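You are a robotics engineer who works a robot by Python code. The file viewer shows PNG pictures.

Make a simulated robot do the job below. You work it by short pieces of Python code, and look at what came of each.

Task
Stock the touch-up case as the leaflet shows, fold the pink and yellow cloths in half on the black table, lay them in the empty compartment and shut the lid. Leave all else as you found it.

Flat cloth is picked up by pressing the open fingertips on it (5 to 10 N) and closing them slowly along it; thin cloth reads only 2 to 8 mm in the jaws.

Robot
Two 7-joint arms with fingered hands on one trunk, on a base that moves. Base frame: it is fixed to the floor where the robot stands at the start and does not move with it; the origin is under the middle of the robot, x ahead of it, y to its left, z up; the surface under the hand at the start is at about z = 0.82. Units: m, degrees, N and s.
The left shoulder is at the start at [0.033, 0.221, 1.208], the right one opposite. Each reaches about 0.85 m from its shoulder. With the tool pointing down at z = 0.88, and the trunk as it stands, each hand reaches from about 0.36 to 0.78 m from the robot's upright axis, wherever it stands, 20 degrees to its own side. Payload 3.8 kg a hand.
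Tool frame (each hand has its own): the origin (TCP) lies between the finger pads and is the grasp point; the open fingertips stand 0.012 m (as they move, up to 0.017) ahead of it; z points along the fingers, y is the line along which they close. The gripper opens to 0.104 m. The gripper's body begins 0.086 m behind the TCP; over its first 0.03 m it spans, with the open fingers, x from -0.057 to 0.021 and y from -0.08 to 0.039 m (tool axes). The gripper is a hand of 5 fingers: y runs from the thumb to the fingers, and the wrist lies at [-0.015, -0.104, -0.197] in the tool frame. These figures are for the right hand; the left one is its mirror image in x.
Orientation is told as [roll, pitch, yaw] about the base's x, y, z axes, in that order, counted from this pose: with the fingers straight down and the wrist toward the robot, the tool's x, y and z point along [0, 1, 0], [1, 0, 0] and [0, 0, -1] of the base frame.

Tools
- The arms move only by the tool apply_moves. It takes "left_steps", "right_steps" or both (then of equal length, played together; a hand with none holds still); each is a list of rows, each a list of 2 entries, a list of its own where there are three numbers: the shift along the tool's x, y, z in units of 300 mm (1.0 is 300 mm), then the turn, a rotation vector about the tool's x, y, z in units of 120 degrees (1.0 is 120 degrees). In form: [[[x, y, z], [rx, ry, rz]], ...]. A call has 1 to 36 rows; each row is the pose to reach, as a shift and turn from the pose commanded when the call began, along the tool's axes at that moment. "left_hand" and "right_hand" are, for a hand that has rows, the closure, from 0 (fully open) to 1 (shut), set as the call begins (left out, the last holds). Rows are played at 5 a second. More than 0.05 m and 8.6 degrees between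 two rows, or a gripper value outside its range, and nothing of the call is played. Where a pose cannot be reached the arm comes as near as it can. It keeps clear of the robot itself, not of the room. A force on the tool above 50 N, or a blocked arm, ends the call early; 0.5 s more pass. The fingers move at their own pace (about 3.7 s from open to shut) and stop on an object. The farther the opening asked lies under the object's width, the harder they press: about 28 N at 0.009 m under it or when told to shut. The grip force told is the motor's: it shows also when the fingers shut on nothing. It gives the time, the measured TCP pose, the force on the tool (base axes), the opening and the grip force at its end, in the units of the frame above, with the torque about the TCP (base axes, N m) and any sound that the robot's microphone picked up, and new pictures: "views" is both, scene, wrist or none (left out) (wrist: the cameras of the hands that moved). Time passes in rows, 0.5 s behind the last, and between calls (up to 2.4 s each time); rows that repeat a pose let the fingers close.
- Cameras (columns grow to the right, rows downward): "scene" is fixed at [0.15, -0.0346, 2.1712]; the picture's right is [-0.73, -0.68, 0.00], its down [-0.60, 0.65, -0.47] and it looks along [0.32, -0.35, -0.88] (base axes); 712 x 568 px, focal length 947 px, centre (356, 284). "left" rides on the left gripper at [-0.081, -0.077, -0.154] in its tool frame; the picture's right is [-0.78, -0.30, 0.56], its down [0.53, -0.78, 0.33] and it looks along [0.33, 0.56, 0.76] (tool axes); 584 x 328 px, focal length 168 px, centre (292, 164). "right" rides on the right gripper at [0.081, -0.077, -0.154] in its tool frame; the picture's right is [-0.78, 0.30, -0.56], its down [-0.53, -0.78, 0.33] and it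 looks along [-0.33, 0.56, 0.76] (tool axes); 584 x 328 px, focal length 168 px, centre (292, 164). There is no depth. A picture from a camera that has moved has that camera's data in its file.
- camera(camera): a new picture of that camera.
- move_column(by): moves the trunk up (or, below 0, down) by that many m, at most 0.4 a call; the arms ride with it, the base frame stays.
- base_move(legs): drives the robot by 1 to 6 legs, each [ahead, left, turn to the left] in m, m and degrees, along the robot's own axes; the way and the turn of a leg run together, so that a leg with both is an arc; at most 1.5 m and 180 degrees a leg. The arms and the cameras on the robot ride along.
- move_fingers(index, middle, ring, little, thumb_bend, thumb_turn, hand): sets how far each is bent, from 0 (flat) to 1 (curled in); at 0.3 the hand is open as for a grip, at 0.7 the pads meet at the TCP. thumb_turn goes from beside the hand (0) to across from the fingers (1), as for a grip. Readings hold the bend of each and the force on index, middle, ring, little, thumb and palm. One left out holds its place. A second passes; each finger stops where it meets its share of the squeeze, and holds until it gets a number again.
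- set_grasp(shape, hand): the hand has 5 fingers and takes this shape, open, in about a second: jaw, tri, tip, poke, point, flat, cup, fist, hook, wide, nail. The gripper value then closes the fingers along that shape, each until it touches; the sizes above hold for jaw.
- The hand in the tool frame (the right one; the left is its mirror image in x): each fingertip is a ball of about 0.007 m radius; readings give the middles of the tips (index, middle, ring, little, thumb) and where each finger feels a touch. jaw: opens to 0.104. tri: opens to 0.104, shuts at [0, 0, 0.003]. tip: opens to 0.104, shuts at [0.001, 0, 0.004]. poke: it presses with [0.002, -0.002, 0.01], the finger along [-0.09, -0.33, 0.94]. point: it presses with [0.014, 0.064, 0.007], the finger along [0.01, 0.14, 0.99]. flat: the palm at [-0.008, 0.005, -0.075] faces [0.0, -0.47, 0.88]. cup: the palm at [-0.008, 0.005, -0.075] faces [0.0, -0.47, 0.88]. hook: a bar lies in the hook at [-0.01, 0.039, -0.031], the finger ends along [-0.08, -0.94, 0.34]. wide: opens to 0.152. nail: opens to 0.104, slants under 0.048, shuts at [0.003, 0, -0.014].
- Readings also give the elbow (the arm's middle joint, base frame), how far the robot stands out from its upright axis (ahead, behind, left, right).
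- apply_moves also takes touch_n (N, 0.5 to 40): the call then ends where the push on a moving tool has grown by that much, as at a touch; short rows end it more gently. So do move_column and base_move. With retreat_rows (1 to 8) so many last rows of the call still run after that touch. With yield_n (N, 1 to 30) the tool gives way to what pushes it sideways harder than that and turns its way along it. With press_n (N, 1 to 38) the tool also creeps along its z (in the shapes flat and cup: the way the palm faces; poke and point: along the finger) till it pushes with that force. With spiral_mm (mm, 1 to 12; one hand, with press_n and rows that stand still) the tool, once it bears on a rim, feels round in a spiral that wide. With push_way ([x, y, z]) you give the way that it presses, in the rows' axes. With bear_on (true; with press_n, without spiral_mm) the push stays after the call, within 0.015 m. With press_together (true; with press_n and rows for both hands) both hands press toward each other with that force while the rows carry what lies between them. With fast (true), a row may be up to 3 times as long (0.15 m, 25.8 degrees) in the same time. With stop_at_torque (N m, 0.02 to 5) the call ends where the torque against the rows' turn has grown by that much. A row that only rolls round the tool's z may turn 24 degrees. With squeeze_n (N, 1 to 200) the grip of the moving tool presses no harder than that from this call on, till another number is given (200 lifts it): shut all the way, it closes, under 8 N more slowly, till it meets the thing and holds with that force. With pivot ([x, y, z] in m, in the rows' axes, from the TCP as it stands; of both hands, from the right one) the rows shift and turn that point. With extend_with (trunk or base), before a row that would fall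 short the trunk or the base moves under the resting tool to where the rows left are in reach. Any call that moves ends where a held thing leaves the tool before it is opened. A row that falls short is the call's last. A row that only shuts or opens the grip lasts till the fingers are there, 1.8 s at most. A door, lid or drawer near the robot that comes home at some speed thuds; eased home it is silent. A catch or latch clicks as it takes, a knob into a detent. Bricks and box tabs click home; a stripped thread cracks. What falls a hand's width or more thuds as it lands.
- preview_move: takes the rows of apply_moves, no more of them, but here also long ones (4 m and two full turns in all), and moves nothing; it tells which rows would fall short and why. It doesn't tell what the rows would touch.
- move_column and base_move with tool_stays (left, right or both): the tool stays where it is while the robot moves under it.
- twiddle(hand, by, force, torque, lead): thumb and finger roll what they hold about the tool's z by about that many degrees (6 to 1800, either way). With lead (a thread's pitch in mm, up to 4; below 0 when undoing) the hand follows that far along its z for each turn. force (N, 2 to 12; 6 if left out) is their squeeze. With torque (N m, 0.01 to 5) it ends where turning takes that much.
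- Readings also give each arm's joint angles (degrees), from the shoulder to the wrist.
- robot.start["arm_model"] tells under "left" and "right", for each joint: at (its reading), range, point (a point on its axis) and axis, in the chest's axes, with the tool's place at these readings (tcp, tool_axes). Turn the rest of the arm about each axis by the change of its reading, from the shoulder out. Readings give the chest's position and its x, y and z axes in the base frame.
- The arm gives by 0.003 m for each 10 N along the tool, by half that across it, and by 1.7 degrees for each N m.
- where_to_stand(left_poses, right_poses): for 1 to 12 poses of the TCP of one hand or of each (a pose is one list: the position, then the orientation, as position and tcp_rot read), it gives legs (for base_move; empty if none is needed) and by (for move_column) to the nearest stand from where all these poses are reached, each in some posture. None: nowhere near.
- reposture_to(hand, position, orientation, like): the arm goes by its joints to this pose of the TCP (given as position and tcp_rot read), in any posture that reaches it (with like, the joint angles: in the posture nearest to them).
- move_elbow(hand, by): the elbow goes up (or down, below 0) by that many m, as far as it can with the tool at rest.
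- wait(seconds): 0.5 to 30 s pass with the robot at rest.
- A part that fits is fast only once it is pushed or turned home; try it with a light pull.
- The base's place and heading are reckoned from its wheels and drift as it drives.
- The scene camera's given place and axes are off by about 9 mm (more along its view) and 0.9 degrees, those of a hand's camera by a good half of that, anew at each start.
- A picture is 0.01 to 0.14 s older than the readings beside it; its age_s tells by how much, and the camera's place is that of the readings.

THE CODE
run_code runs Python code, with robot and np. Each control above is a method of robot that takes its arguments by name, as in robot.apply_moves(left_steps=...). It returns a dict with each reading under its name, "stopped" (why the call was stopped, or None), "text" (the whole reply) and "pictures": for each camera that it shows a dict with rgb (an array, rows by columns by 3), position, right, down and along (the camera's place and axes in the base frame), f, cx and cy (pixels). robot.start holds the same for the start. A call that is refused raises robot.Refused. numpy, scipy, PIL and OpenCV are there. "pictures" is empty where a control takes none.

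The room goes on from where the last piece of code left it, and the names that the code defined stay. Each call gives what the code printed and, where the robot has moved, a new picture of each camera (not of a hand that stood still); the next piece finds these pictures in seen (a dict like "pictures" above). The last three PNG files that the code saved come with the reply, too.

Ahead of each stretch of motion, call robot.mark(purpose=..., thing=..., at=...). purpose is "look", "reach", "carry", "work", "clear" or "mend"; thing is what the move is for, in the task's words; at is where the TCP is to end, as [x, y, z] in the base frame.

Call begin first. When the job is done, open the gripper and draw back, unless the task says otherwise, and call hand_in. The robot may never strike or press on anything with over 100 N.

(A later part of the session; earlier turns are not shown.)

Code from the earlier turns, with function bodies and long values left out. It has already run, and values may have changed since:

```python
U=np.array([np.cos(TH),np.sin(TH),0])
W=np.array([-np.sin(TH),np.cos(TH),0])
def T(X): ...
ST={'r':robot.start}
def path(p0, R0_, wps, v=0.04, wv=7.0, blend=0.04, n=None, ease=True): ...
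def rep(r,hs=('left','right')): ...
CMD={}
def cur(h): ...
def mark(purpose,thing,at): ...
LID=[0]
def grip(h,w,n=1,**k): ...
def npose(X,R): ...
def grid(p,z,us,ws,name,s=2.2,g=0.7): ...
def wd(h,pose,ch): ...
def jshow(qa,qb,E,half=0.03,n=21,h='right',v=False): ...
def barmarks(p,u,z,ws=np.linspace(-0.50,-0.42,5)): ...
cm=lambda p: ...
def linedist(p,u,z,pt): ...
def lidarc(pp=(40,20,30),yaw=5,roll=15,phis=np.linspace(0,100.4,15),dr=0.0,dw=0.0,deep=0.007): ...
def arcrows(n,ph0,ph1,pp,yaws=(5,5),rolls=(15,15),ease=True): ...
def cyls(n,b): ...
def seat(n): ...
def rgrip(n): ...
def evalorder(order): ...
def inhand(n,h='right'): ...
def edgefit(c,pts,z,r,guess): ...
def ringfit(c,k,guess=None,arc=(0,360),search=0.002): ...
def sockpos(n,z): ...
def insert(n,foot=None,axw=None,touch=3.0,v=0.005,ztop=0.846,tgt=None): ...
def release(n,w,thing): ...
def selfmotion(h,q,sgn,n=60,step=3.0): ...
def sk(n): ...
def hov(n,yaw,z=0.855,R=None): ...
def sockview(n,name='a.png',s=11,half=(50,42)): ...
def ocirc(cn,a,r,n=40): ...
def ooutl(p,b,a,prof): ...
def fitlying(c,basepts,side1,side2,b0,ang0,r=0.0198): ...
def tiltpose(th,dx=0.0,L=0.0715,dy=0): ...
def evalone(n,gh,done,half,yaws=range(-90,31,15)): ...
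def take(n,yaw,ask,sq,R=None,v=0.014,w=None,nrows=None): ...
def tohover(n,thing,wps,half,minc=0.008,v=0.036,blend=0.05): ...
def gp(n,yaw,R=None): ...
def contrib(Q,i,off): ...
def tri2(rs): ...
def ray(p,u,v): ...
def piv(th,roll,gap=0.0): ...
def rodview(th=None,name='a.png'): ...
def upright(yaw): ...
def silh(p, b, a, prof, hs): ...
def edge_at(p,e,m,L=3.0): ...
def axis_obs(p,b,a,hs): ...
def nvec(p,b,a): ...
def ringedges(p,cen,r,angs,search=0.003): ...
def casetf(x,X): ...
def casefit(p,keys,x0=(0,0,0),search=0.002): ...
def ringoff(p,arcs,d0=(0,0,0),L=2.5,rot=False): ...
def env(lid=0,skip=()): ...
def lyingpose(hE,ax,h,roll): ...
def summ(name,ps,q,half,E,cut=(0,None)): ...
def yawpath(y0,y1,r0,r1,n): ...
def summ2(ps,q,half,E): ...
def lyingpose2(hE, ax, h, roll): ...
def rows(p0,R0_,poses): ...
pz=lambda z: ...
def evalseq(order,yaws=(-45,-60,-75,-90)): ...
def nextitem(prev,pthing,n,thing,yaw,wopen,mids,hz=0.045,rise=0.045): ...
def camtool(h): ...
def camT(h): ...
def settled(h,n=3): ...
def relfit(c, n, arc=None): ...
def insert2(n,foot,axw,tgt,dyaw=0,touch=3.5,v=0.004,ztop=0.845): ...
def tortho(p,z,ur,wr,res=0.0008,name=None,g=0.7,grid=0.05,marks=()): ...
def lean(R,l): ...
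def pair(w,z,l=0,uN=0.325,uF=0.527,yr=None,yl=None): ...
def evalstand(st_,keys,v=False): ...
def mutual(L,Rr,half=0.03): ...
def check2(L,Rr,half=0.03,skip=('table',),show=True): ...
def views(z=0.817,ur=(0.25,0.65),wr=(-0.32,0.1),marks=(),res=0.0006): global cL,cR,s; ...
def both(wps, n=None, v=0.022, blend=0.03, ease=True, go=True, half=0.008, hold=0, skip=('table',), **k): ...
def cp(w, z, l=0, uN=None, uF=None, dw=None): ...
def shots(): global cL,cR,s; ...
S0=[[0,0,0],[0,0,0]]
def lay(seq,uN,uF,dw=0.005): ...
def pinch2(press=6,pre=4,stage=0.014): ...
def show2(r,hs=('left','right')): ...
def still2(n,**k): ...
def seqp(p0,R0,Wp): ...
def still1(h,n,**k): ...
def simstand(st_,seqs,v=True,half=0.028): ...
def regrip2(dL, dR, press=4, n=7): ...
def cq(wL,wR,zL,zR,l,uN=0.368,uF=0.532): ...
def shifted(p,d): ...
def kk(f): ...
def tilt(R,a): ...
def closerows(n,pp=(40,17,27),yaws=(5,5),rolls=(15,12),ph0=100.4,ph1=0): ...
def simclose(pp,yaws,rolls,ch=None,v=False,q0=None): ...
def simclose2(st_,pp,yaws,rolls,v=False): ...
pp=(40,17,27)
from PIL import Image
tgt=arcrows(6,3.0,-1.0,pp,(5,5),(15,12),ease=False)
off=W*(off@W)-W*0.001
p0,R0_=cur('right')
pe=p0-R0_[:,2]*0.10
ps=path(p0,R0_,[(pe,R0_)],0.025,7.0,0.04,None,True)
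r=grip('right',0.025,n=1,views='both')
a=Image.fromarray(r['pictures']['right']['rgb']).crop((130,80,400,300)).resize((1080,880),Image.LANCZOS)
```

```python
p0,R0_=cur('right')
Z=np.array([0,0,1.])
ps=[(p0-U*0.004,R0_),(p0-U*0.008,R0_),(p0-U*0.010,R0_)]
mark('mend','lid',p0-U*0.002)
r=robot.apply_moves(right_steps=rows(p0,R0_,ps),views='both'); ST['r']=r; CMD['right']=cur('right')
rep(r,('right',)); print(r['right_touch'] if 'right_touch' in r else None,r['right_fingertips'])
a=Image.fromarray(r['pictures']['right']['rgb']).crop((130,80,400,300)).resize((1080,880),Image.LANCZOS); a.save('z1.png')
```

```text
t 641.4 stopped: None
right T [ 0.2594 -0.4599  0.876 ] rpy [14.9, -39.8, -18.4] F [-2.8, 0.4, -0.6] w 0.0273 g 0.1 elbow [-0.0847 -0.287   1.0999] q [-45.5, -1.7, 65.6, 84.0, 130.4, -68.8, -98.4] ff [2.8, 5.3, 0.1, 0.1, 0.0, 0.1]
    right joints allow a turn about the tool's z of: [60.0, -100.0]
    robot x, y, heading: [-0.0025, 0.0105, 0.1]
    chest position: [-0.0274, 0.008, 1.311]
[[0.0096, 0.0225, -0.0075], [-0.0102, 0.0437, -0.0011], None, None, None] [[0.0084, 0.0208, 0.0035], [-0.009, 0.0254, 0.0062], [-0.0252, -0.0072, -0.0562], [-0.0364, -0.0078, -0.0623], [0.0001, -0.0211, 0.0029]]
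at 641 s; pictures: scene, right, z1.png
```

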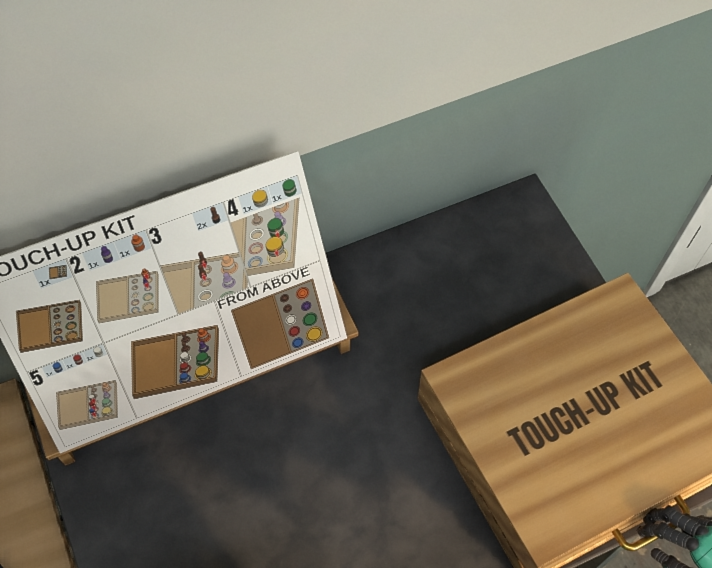

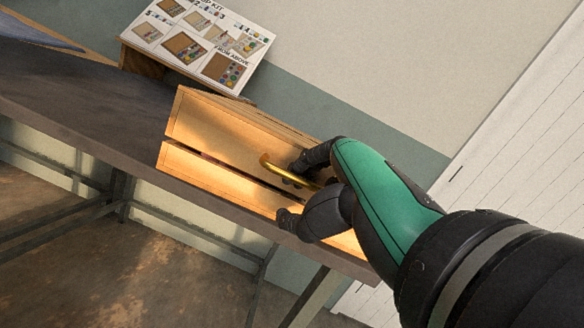

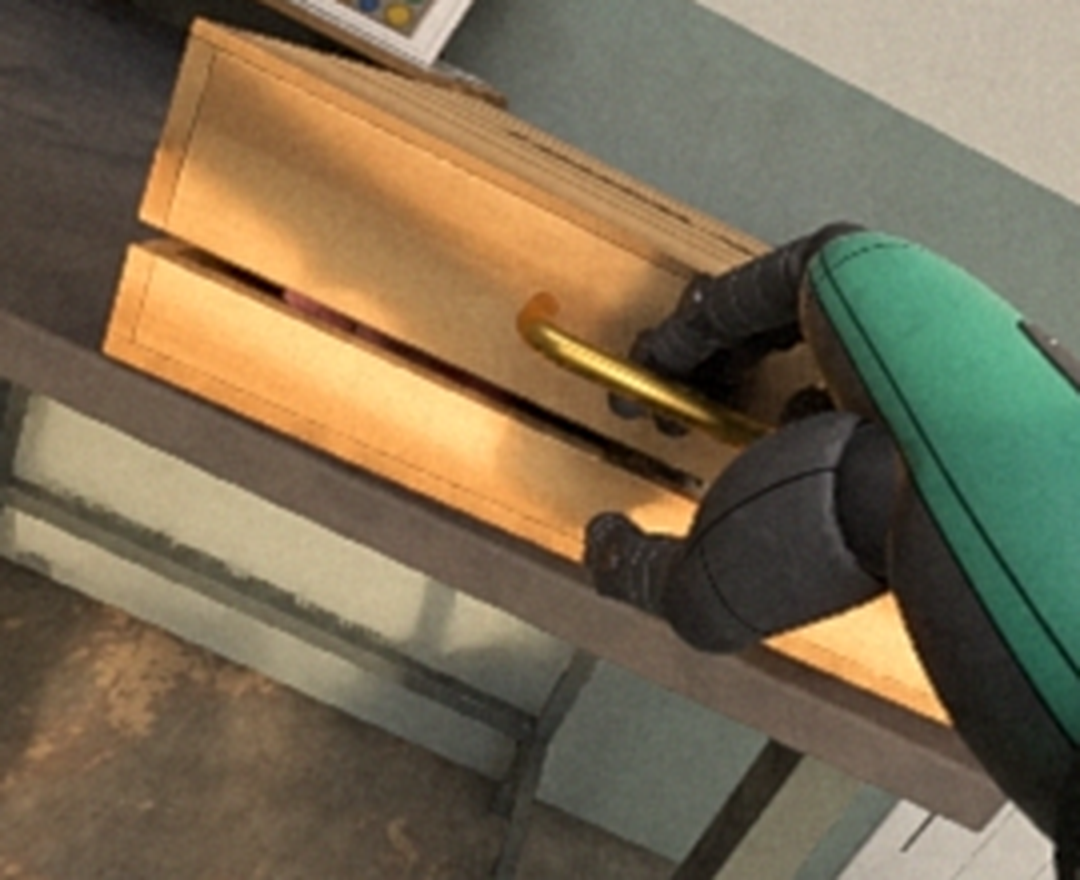

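```python
p0,R0_=cur('right')
print('axes in table frame',np.round([[R0_[:,i]@U,R0_[:,i]@W,R0_[2,i]] for i in range(3)],2), ST['r']['right_bend'])
ps=[(p0-Z*0.003*(i+1),R0_) for i in range(3)]
mark('mend','lid',ps[-1][0])
r=robot.apply_moves(right_steps=rows(p0,R0_,ps),touch_n=5,views='both'); ST['r']=r; CMD['right']=cur('right')
rep(r,('right',)); print(r.get('right_touch'),r['right_fingertips'],r['right_bend'])
a=Image.fromarray(r['pictures']['right']['rgb']).crop((130,80,400,300)).resize((1080,880),Image.LANCZOS); a.save('z1.png')
```

```text
axes in table frame [[-0.24  0.95  0.2 ]
 [ 0.77  0.06  0.64]
 [ 0.6   0.31 -0.74]] [0.58, 0.55, 0.95, 0.96, 0.6, 1.0]
t 642.5 stopped: None
right T [ 0.2606 -0.4583  0.8679] rpy [14.8, -39.8, -18.2] F [-0.2, 0.3, 3.2] w 0.0254 g 0.1 elbow [-0.0802 -0.2872  1.0961] q [-44.5, -1.2, 65.3, 82.1, 130.1, -69.4, -99.6] ff [2.0, 1.4, 0.2, 0.1, 0.0, 0.1]
    right joints allow a turn about the tool's z of: [60.0, -100.0]
    robot x, y, heading: [-0.0026, 0.0106, 0.1]
    chest position: [-0.027, 0.0089, 1.3111]
[[0.0097, 0.0215, -0.0105], [-0.0107, 0.041, -0.0015], None, None, None] [[0.0083, 0.0189, 0.0038], [-0.0085, 0.0222, 0.0045], [-0.0252, -0.0072, -0.0562], [-0.0364, -0.0078, -0.0623], [0.0001, -0.0211, 0.0029]] [0.61, 0.58, 0.95, 0.96, 0.6, 1.0]
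at 642 s; pictures: scene, right, z1.png
```

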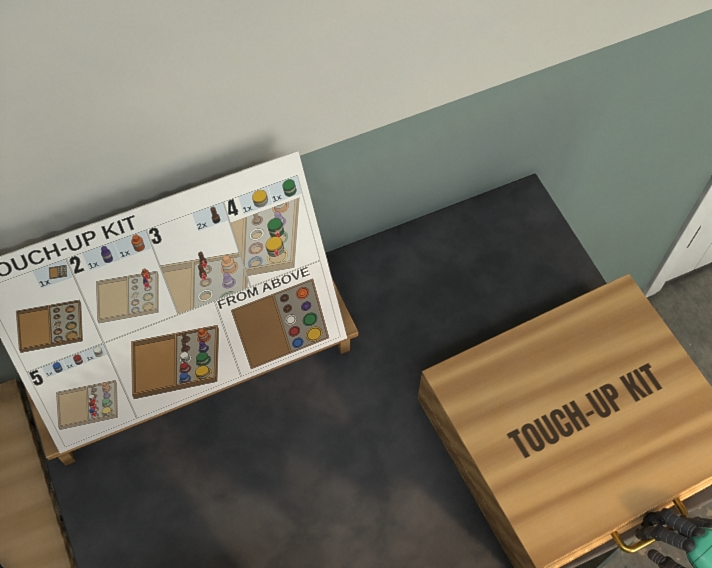

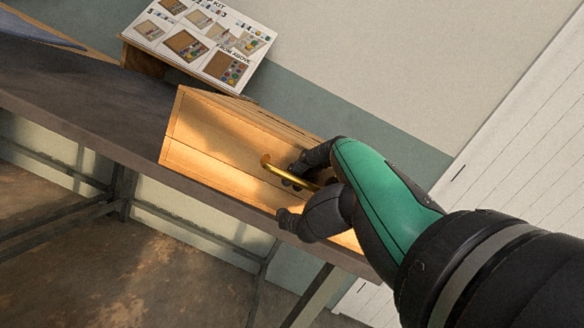

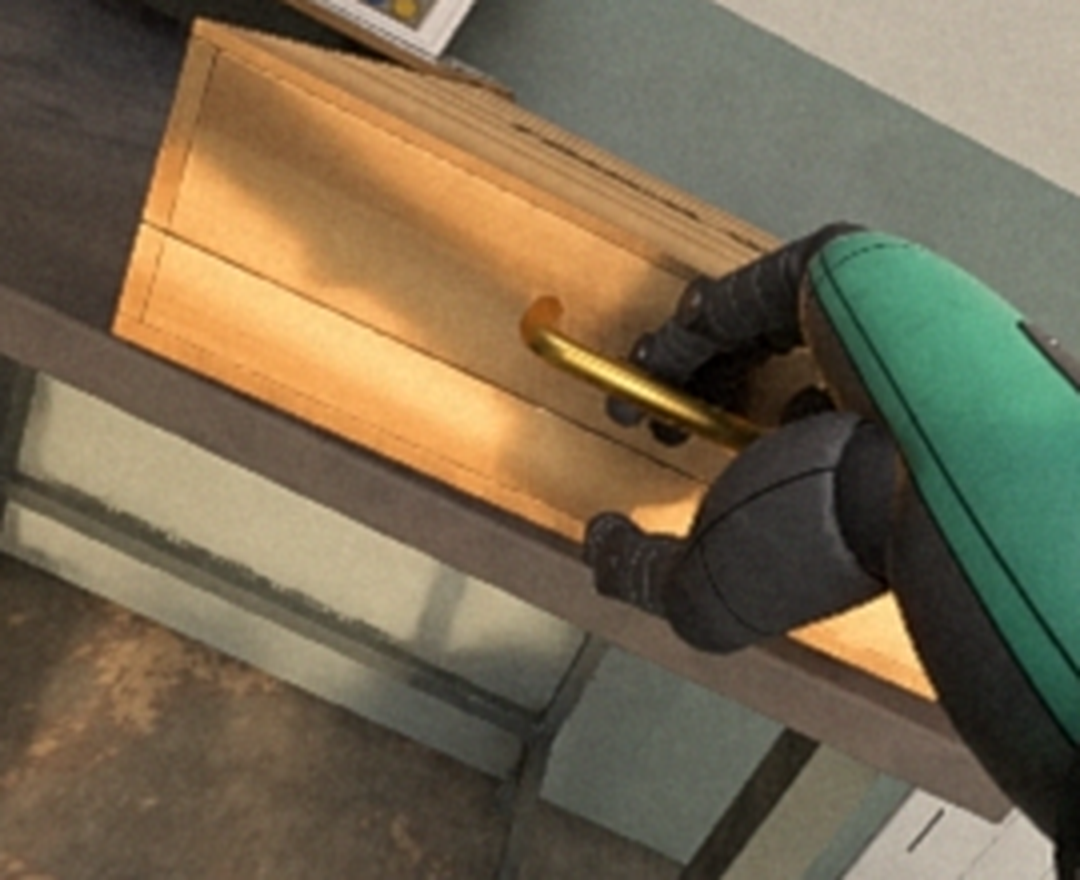

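```python
mark('clear','lid handle',cur('right')[0]+Z*0.03)
r=robot.move_fingers(index=0.585,middle=0.62,hand='right'); ST['r']=r
rep(r,('right',)); print(r.get('right_touch'),r['right_fingertips'],r['right_bend'])
```

```text
t 643.4 stopped: None
right T [ 0.2604 -0.4584  0.8675] rpy [14.7, -39.6, -18.0] F [-0.2, 0.4, 2.7] w 0.0282 g 1.1 elbow [-0.081  -0.2875  1.0971] q [-44.5, -1.2, 65.3, 82.2, 130.0, -69.3, -99.6] ff [0.1, 0.0, 1.8, 0.0, 0.0, 0.1]
    robot x, y, heading: [-0.0026, 0.0106, 0.1]
    chest position: [-0.0269, 0.0089, 1.3111]
[None, None, [-0.0307, 0.0164, -0.0292], None, None] [[0.0092, 0.0218, 0.0033], [-0.0107, 0.017, 0.0046], [-0.0252, -0.0072, -0.0562], [-0.0364, -0.0078, -0.0623], [0.0001, -0.0211, 0.0029]] [0.58, 0.62, 0.95, 0.96, 0.6, 1.0]
at 643 s; pictures: scene
```

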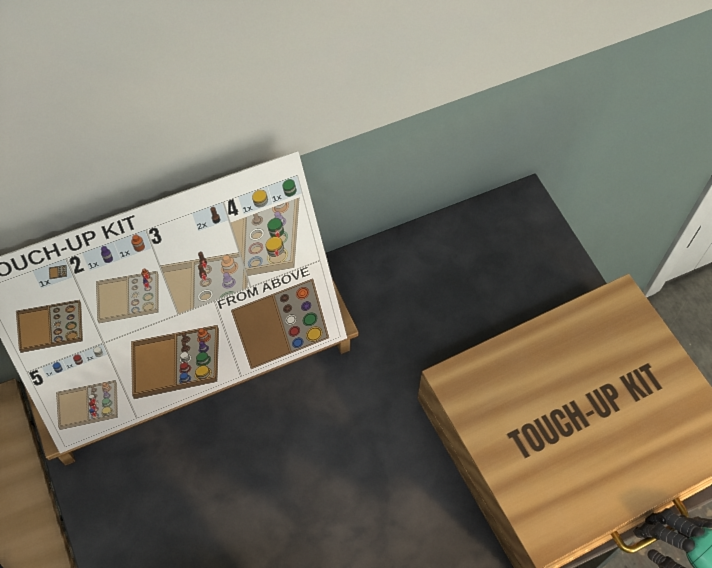

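```python
p0,R0_=cur('right')
ps=[(p0+Z*dz-U*du,R0_) for dz,du in [(0.005,0),(0.013,0),(0.023,0.001),(0.034,0.004),(0.045,0.013),(0.055,0.025),(0.062,0.035)]]
mark('clear','lid handle',ps[-1][0])
r=robot.apply_moves(right_steps=rows(p0,R0_,ps),views='both'); ST['r']=r; CMD['right']=cur('right'); LID[0]=0
rep(r,('right',)); print(r.get('right_touch'),r['right_fingertips'],r['right_bend'])
a=Image.fromarray(r['pictures']['right']['rgb']).crop((130,80,400,300)).resize((1080,880),Image.LANCZOS); a.save('z1.png')
```

```text
t 645.4 stopped: None
right T [ 0.2254 -0.4588  0.9292] rpy [14.8, -39.6, -18.2] F [0.2, 0.5, 0.8] w 0.0279 g 0.0 elbow [-0.1323 -0.3004  1.162 ] q [-61.3, -2.6, 60.1, 93.7, 145.0, -64.7, -100.9] ff [0.0, 0.0, 0.0, 0.1, 0.0, 0.0]
    right joints allow a turn about the tool's z of: [60.0, -110.0]
    robot x, y, heading: [-0.0026, 0.0106, 0.1]
    chest position: [-0.0269, 0.0086, 1.3116]
None [[0.0061, 0.0215, 0.0037], [-0.0112, 0.0176, 0.0039], [-0.0252, -0.0072, -0.0562], [-0.0364, -0.0078, -0.0623], [0.0001, -0.0211, 0.0029]] [0.58, 0.62, 0.95, 0.96, 0.6, 1.0]
at 645 s; pictures: scene, right, z1.png
```

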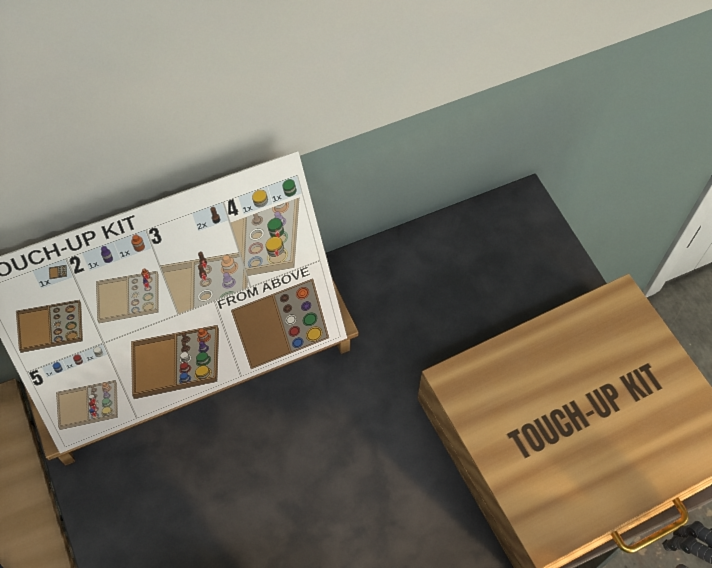

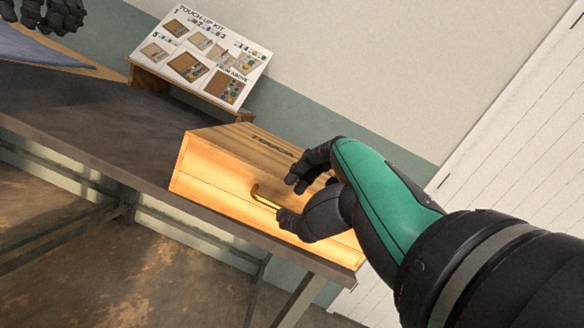

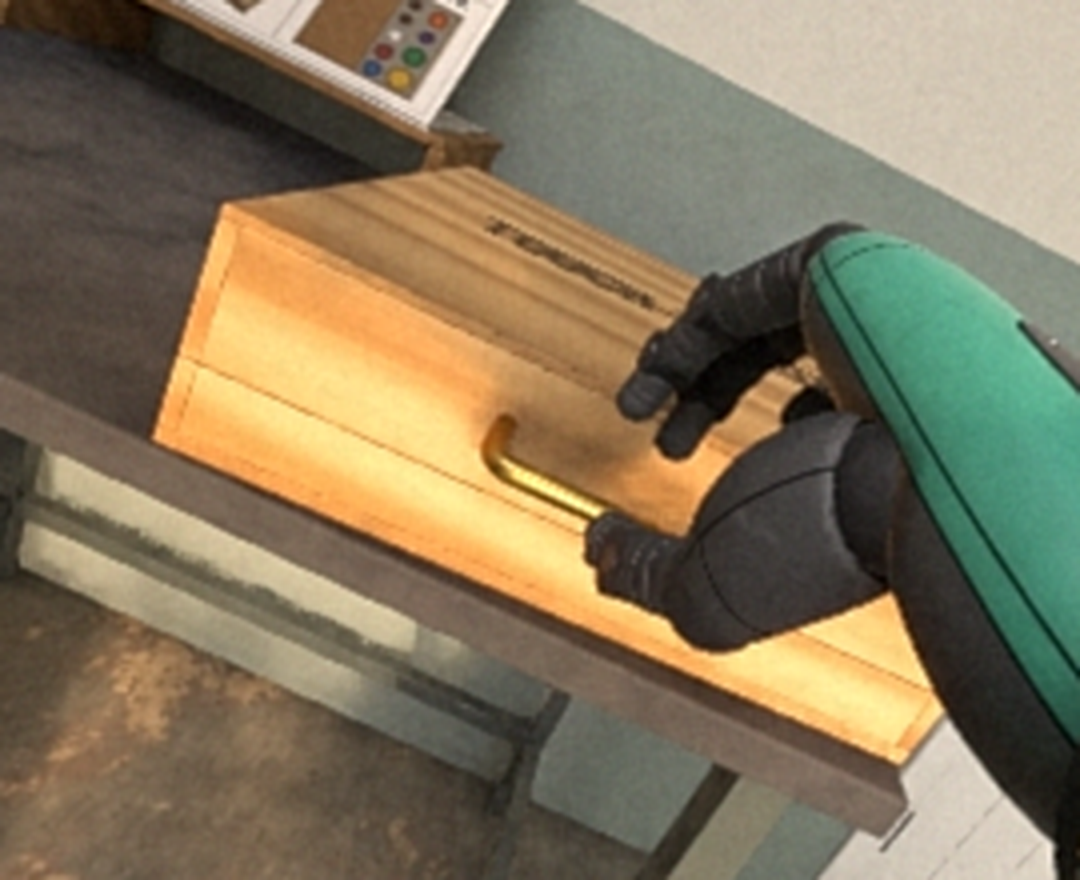

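```python
p0,R0_=cur('right')
pe=p0-U*0.035-W*0.03+Z*0.05
ps=path(p0,R0_,[(pe,R0_)],0.014,7.0,0.04,None,True)
rw=rows(p0,R0_,ps)
pv=robot.preview_move(right_steps=rw)['text']; print(len(rw),pv)
if pv.startswith('every row'):
    mark('clear','lid handle',pe)
    r=robot.apply_moves(right_steps=rw,left_steps=[S0]*len(rw),right_hand=0.3,left_hand=0.3,views='both'); ST['r']=r
    rep(r)
s0=robot.start['pictures']['scene']['rgb']; s1=robot.camera(camera='scene')['pictures']['scene']['rgb']
Image.fromarray(np.hstack([s0,s1])).save('cmp.png')
```

```text
7 every row is in reach
right fingertips at the last pose, as now bent (base frame): [[0.004, -0.524, 0.991], [-0.001, -0.54, 0.985], [-0.061, -0.55, 1.011], [-0.067, -0.561, 1.013], [-0.028, -0.52, 0.964]]
t 647.2 stopped: None
left T [0.3368 0.0452 0.9498] rpy [0.0, -8.0, -112.9] F [0.1, 0.3, 0.2] w 0.0735 g 0.0 elbow [0.1095 0.3951 1.1733] q [60.6, 23.9, -84.2, 93.7, -81.7, 55.0, 123.5] ff [0.1, 0.1, 0.1, 0.0, 0.0, 0.0]
right T [ 0.19   -0.489   0.9789] rpy [14.8, -39.7, -17.9] F [-0.2, 0.6, 0.8] w 0.0713 g 0.0 elbow [-0.1448 -0.3059  1.188 ] q [-66.6, -2.9, 66.3, 93.5, 148.4, -70.8, -97.1] ff [0.1, 0.0, 0.0, 0.0, 0.1, 0.0]
    left joints allow a turn about the tool's z of: [360.0, -30.0]
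    right joints allow a turn about the tool's z of: [50.0, -110.0]
    robot x, y, heading: [-0.0026, 0.0106, 0.1]
    chest position: [-0.0271, 0.0087, 1.3116]
at 647 s; pictures: scene, right, left, cmp.png
```

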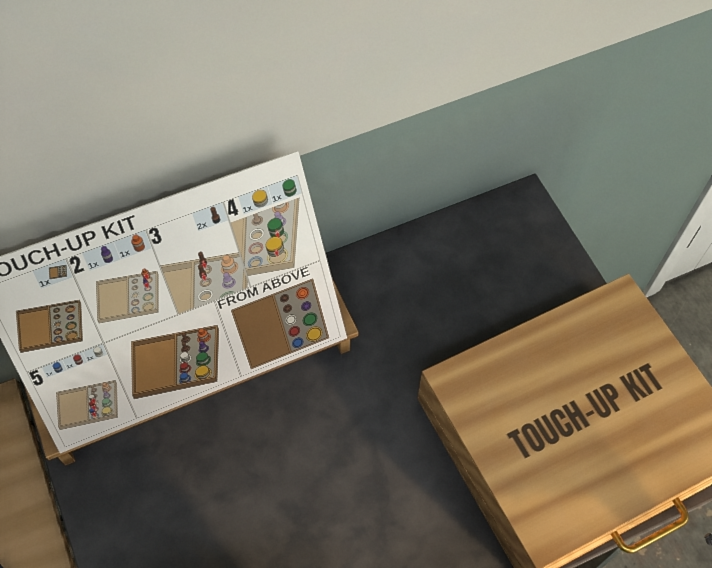

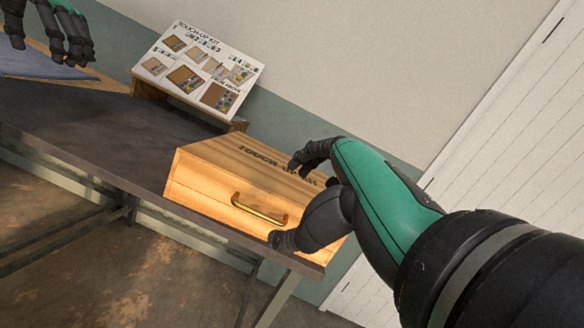

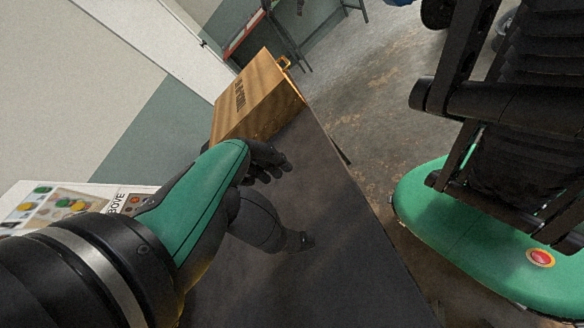

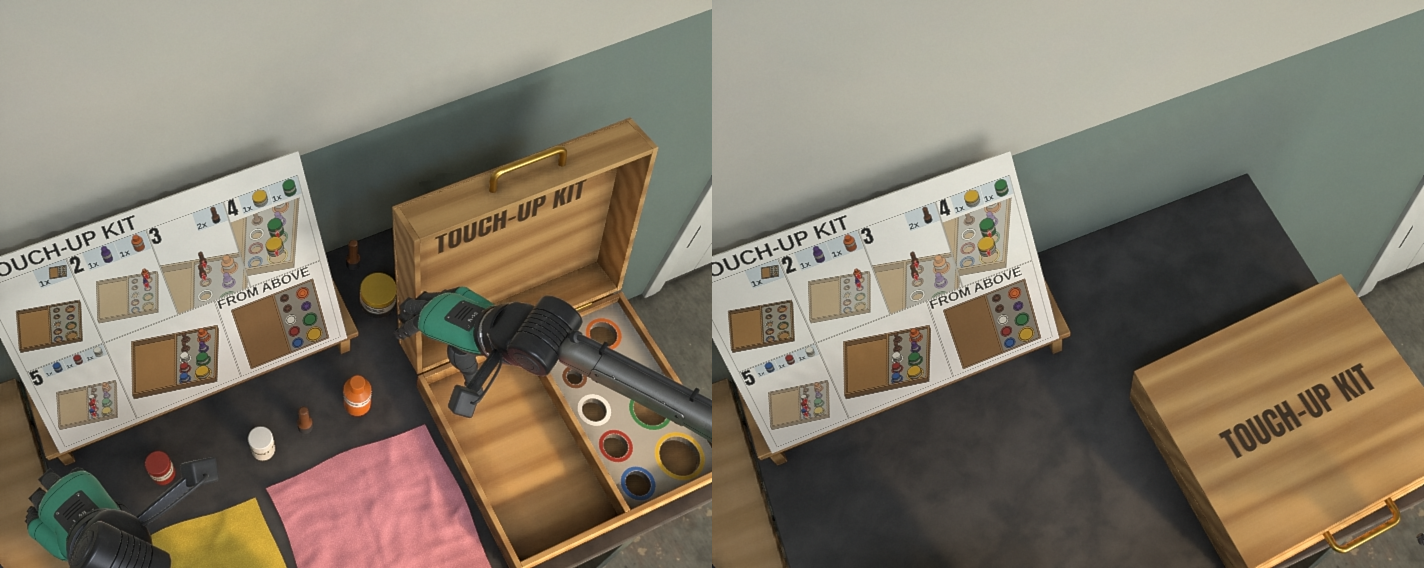

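Request:
hand_in()

```text
Handed in.
```

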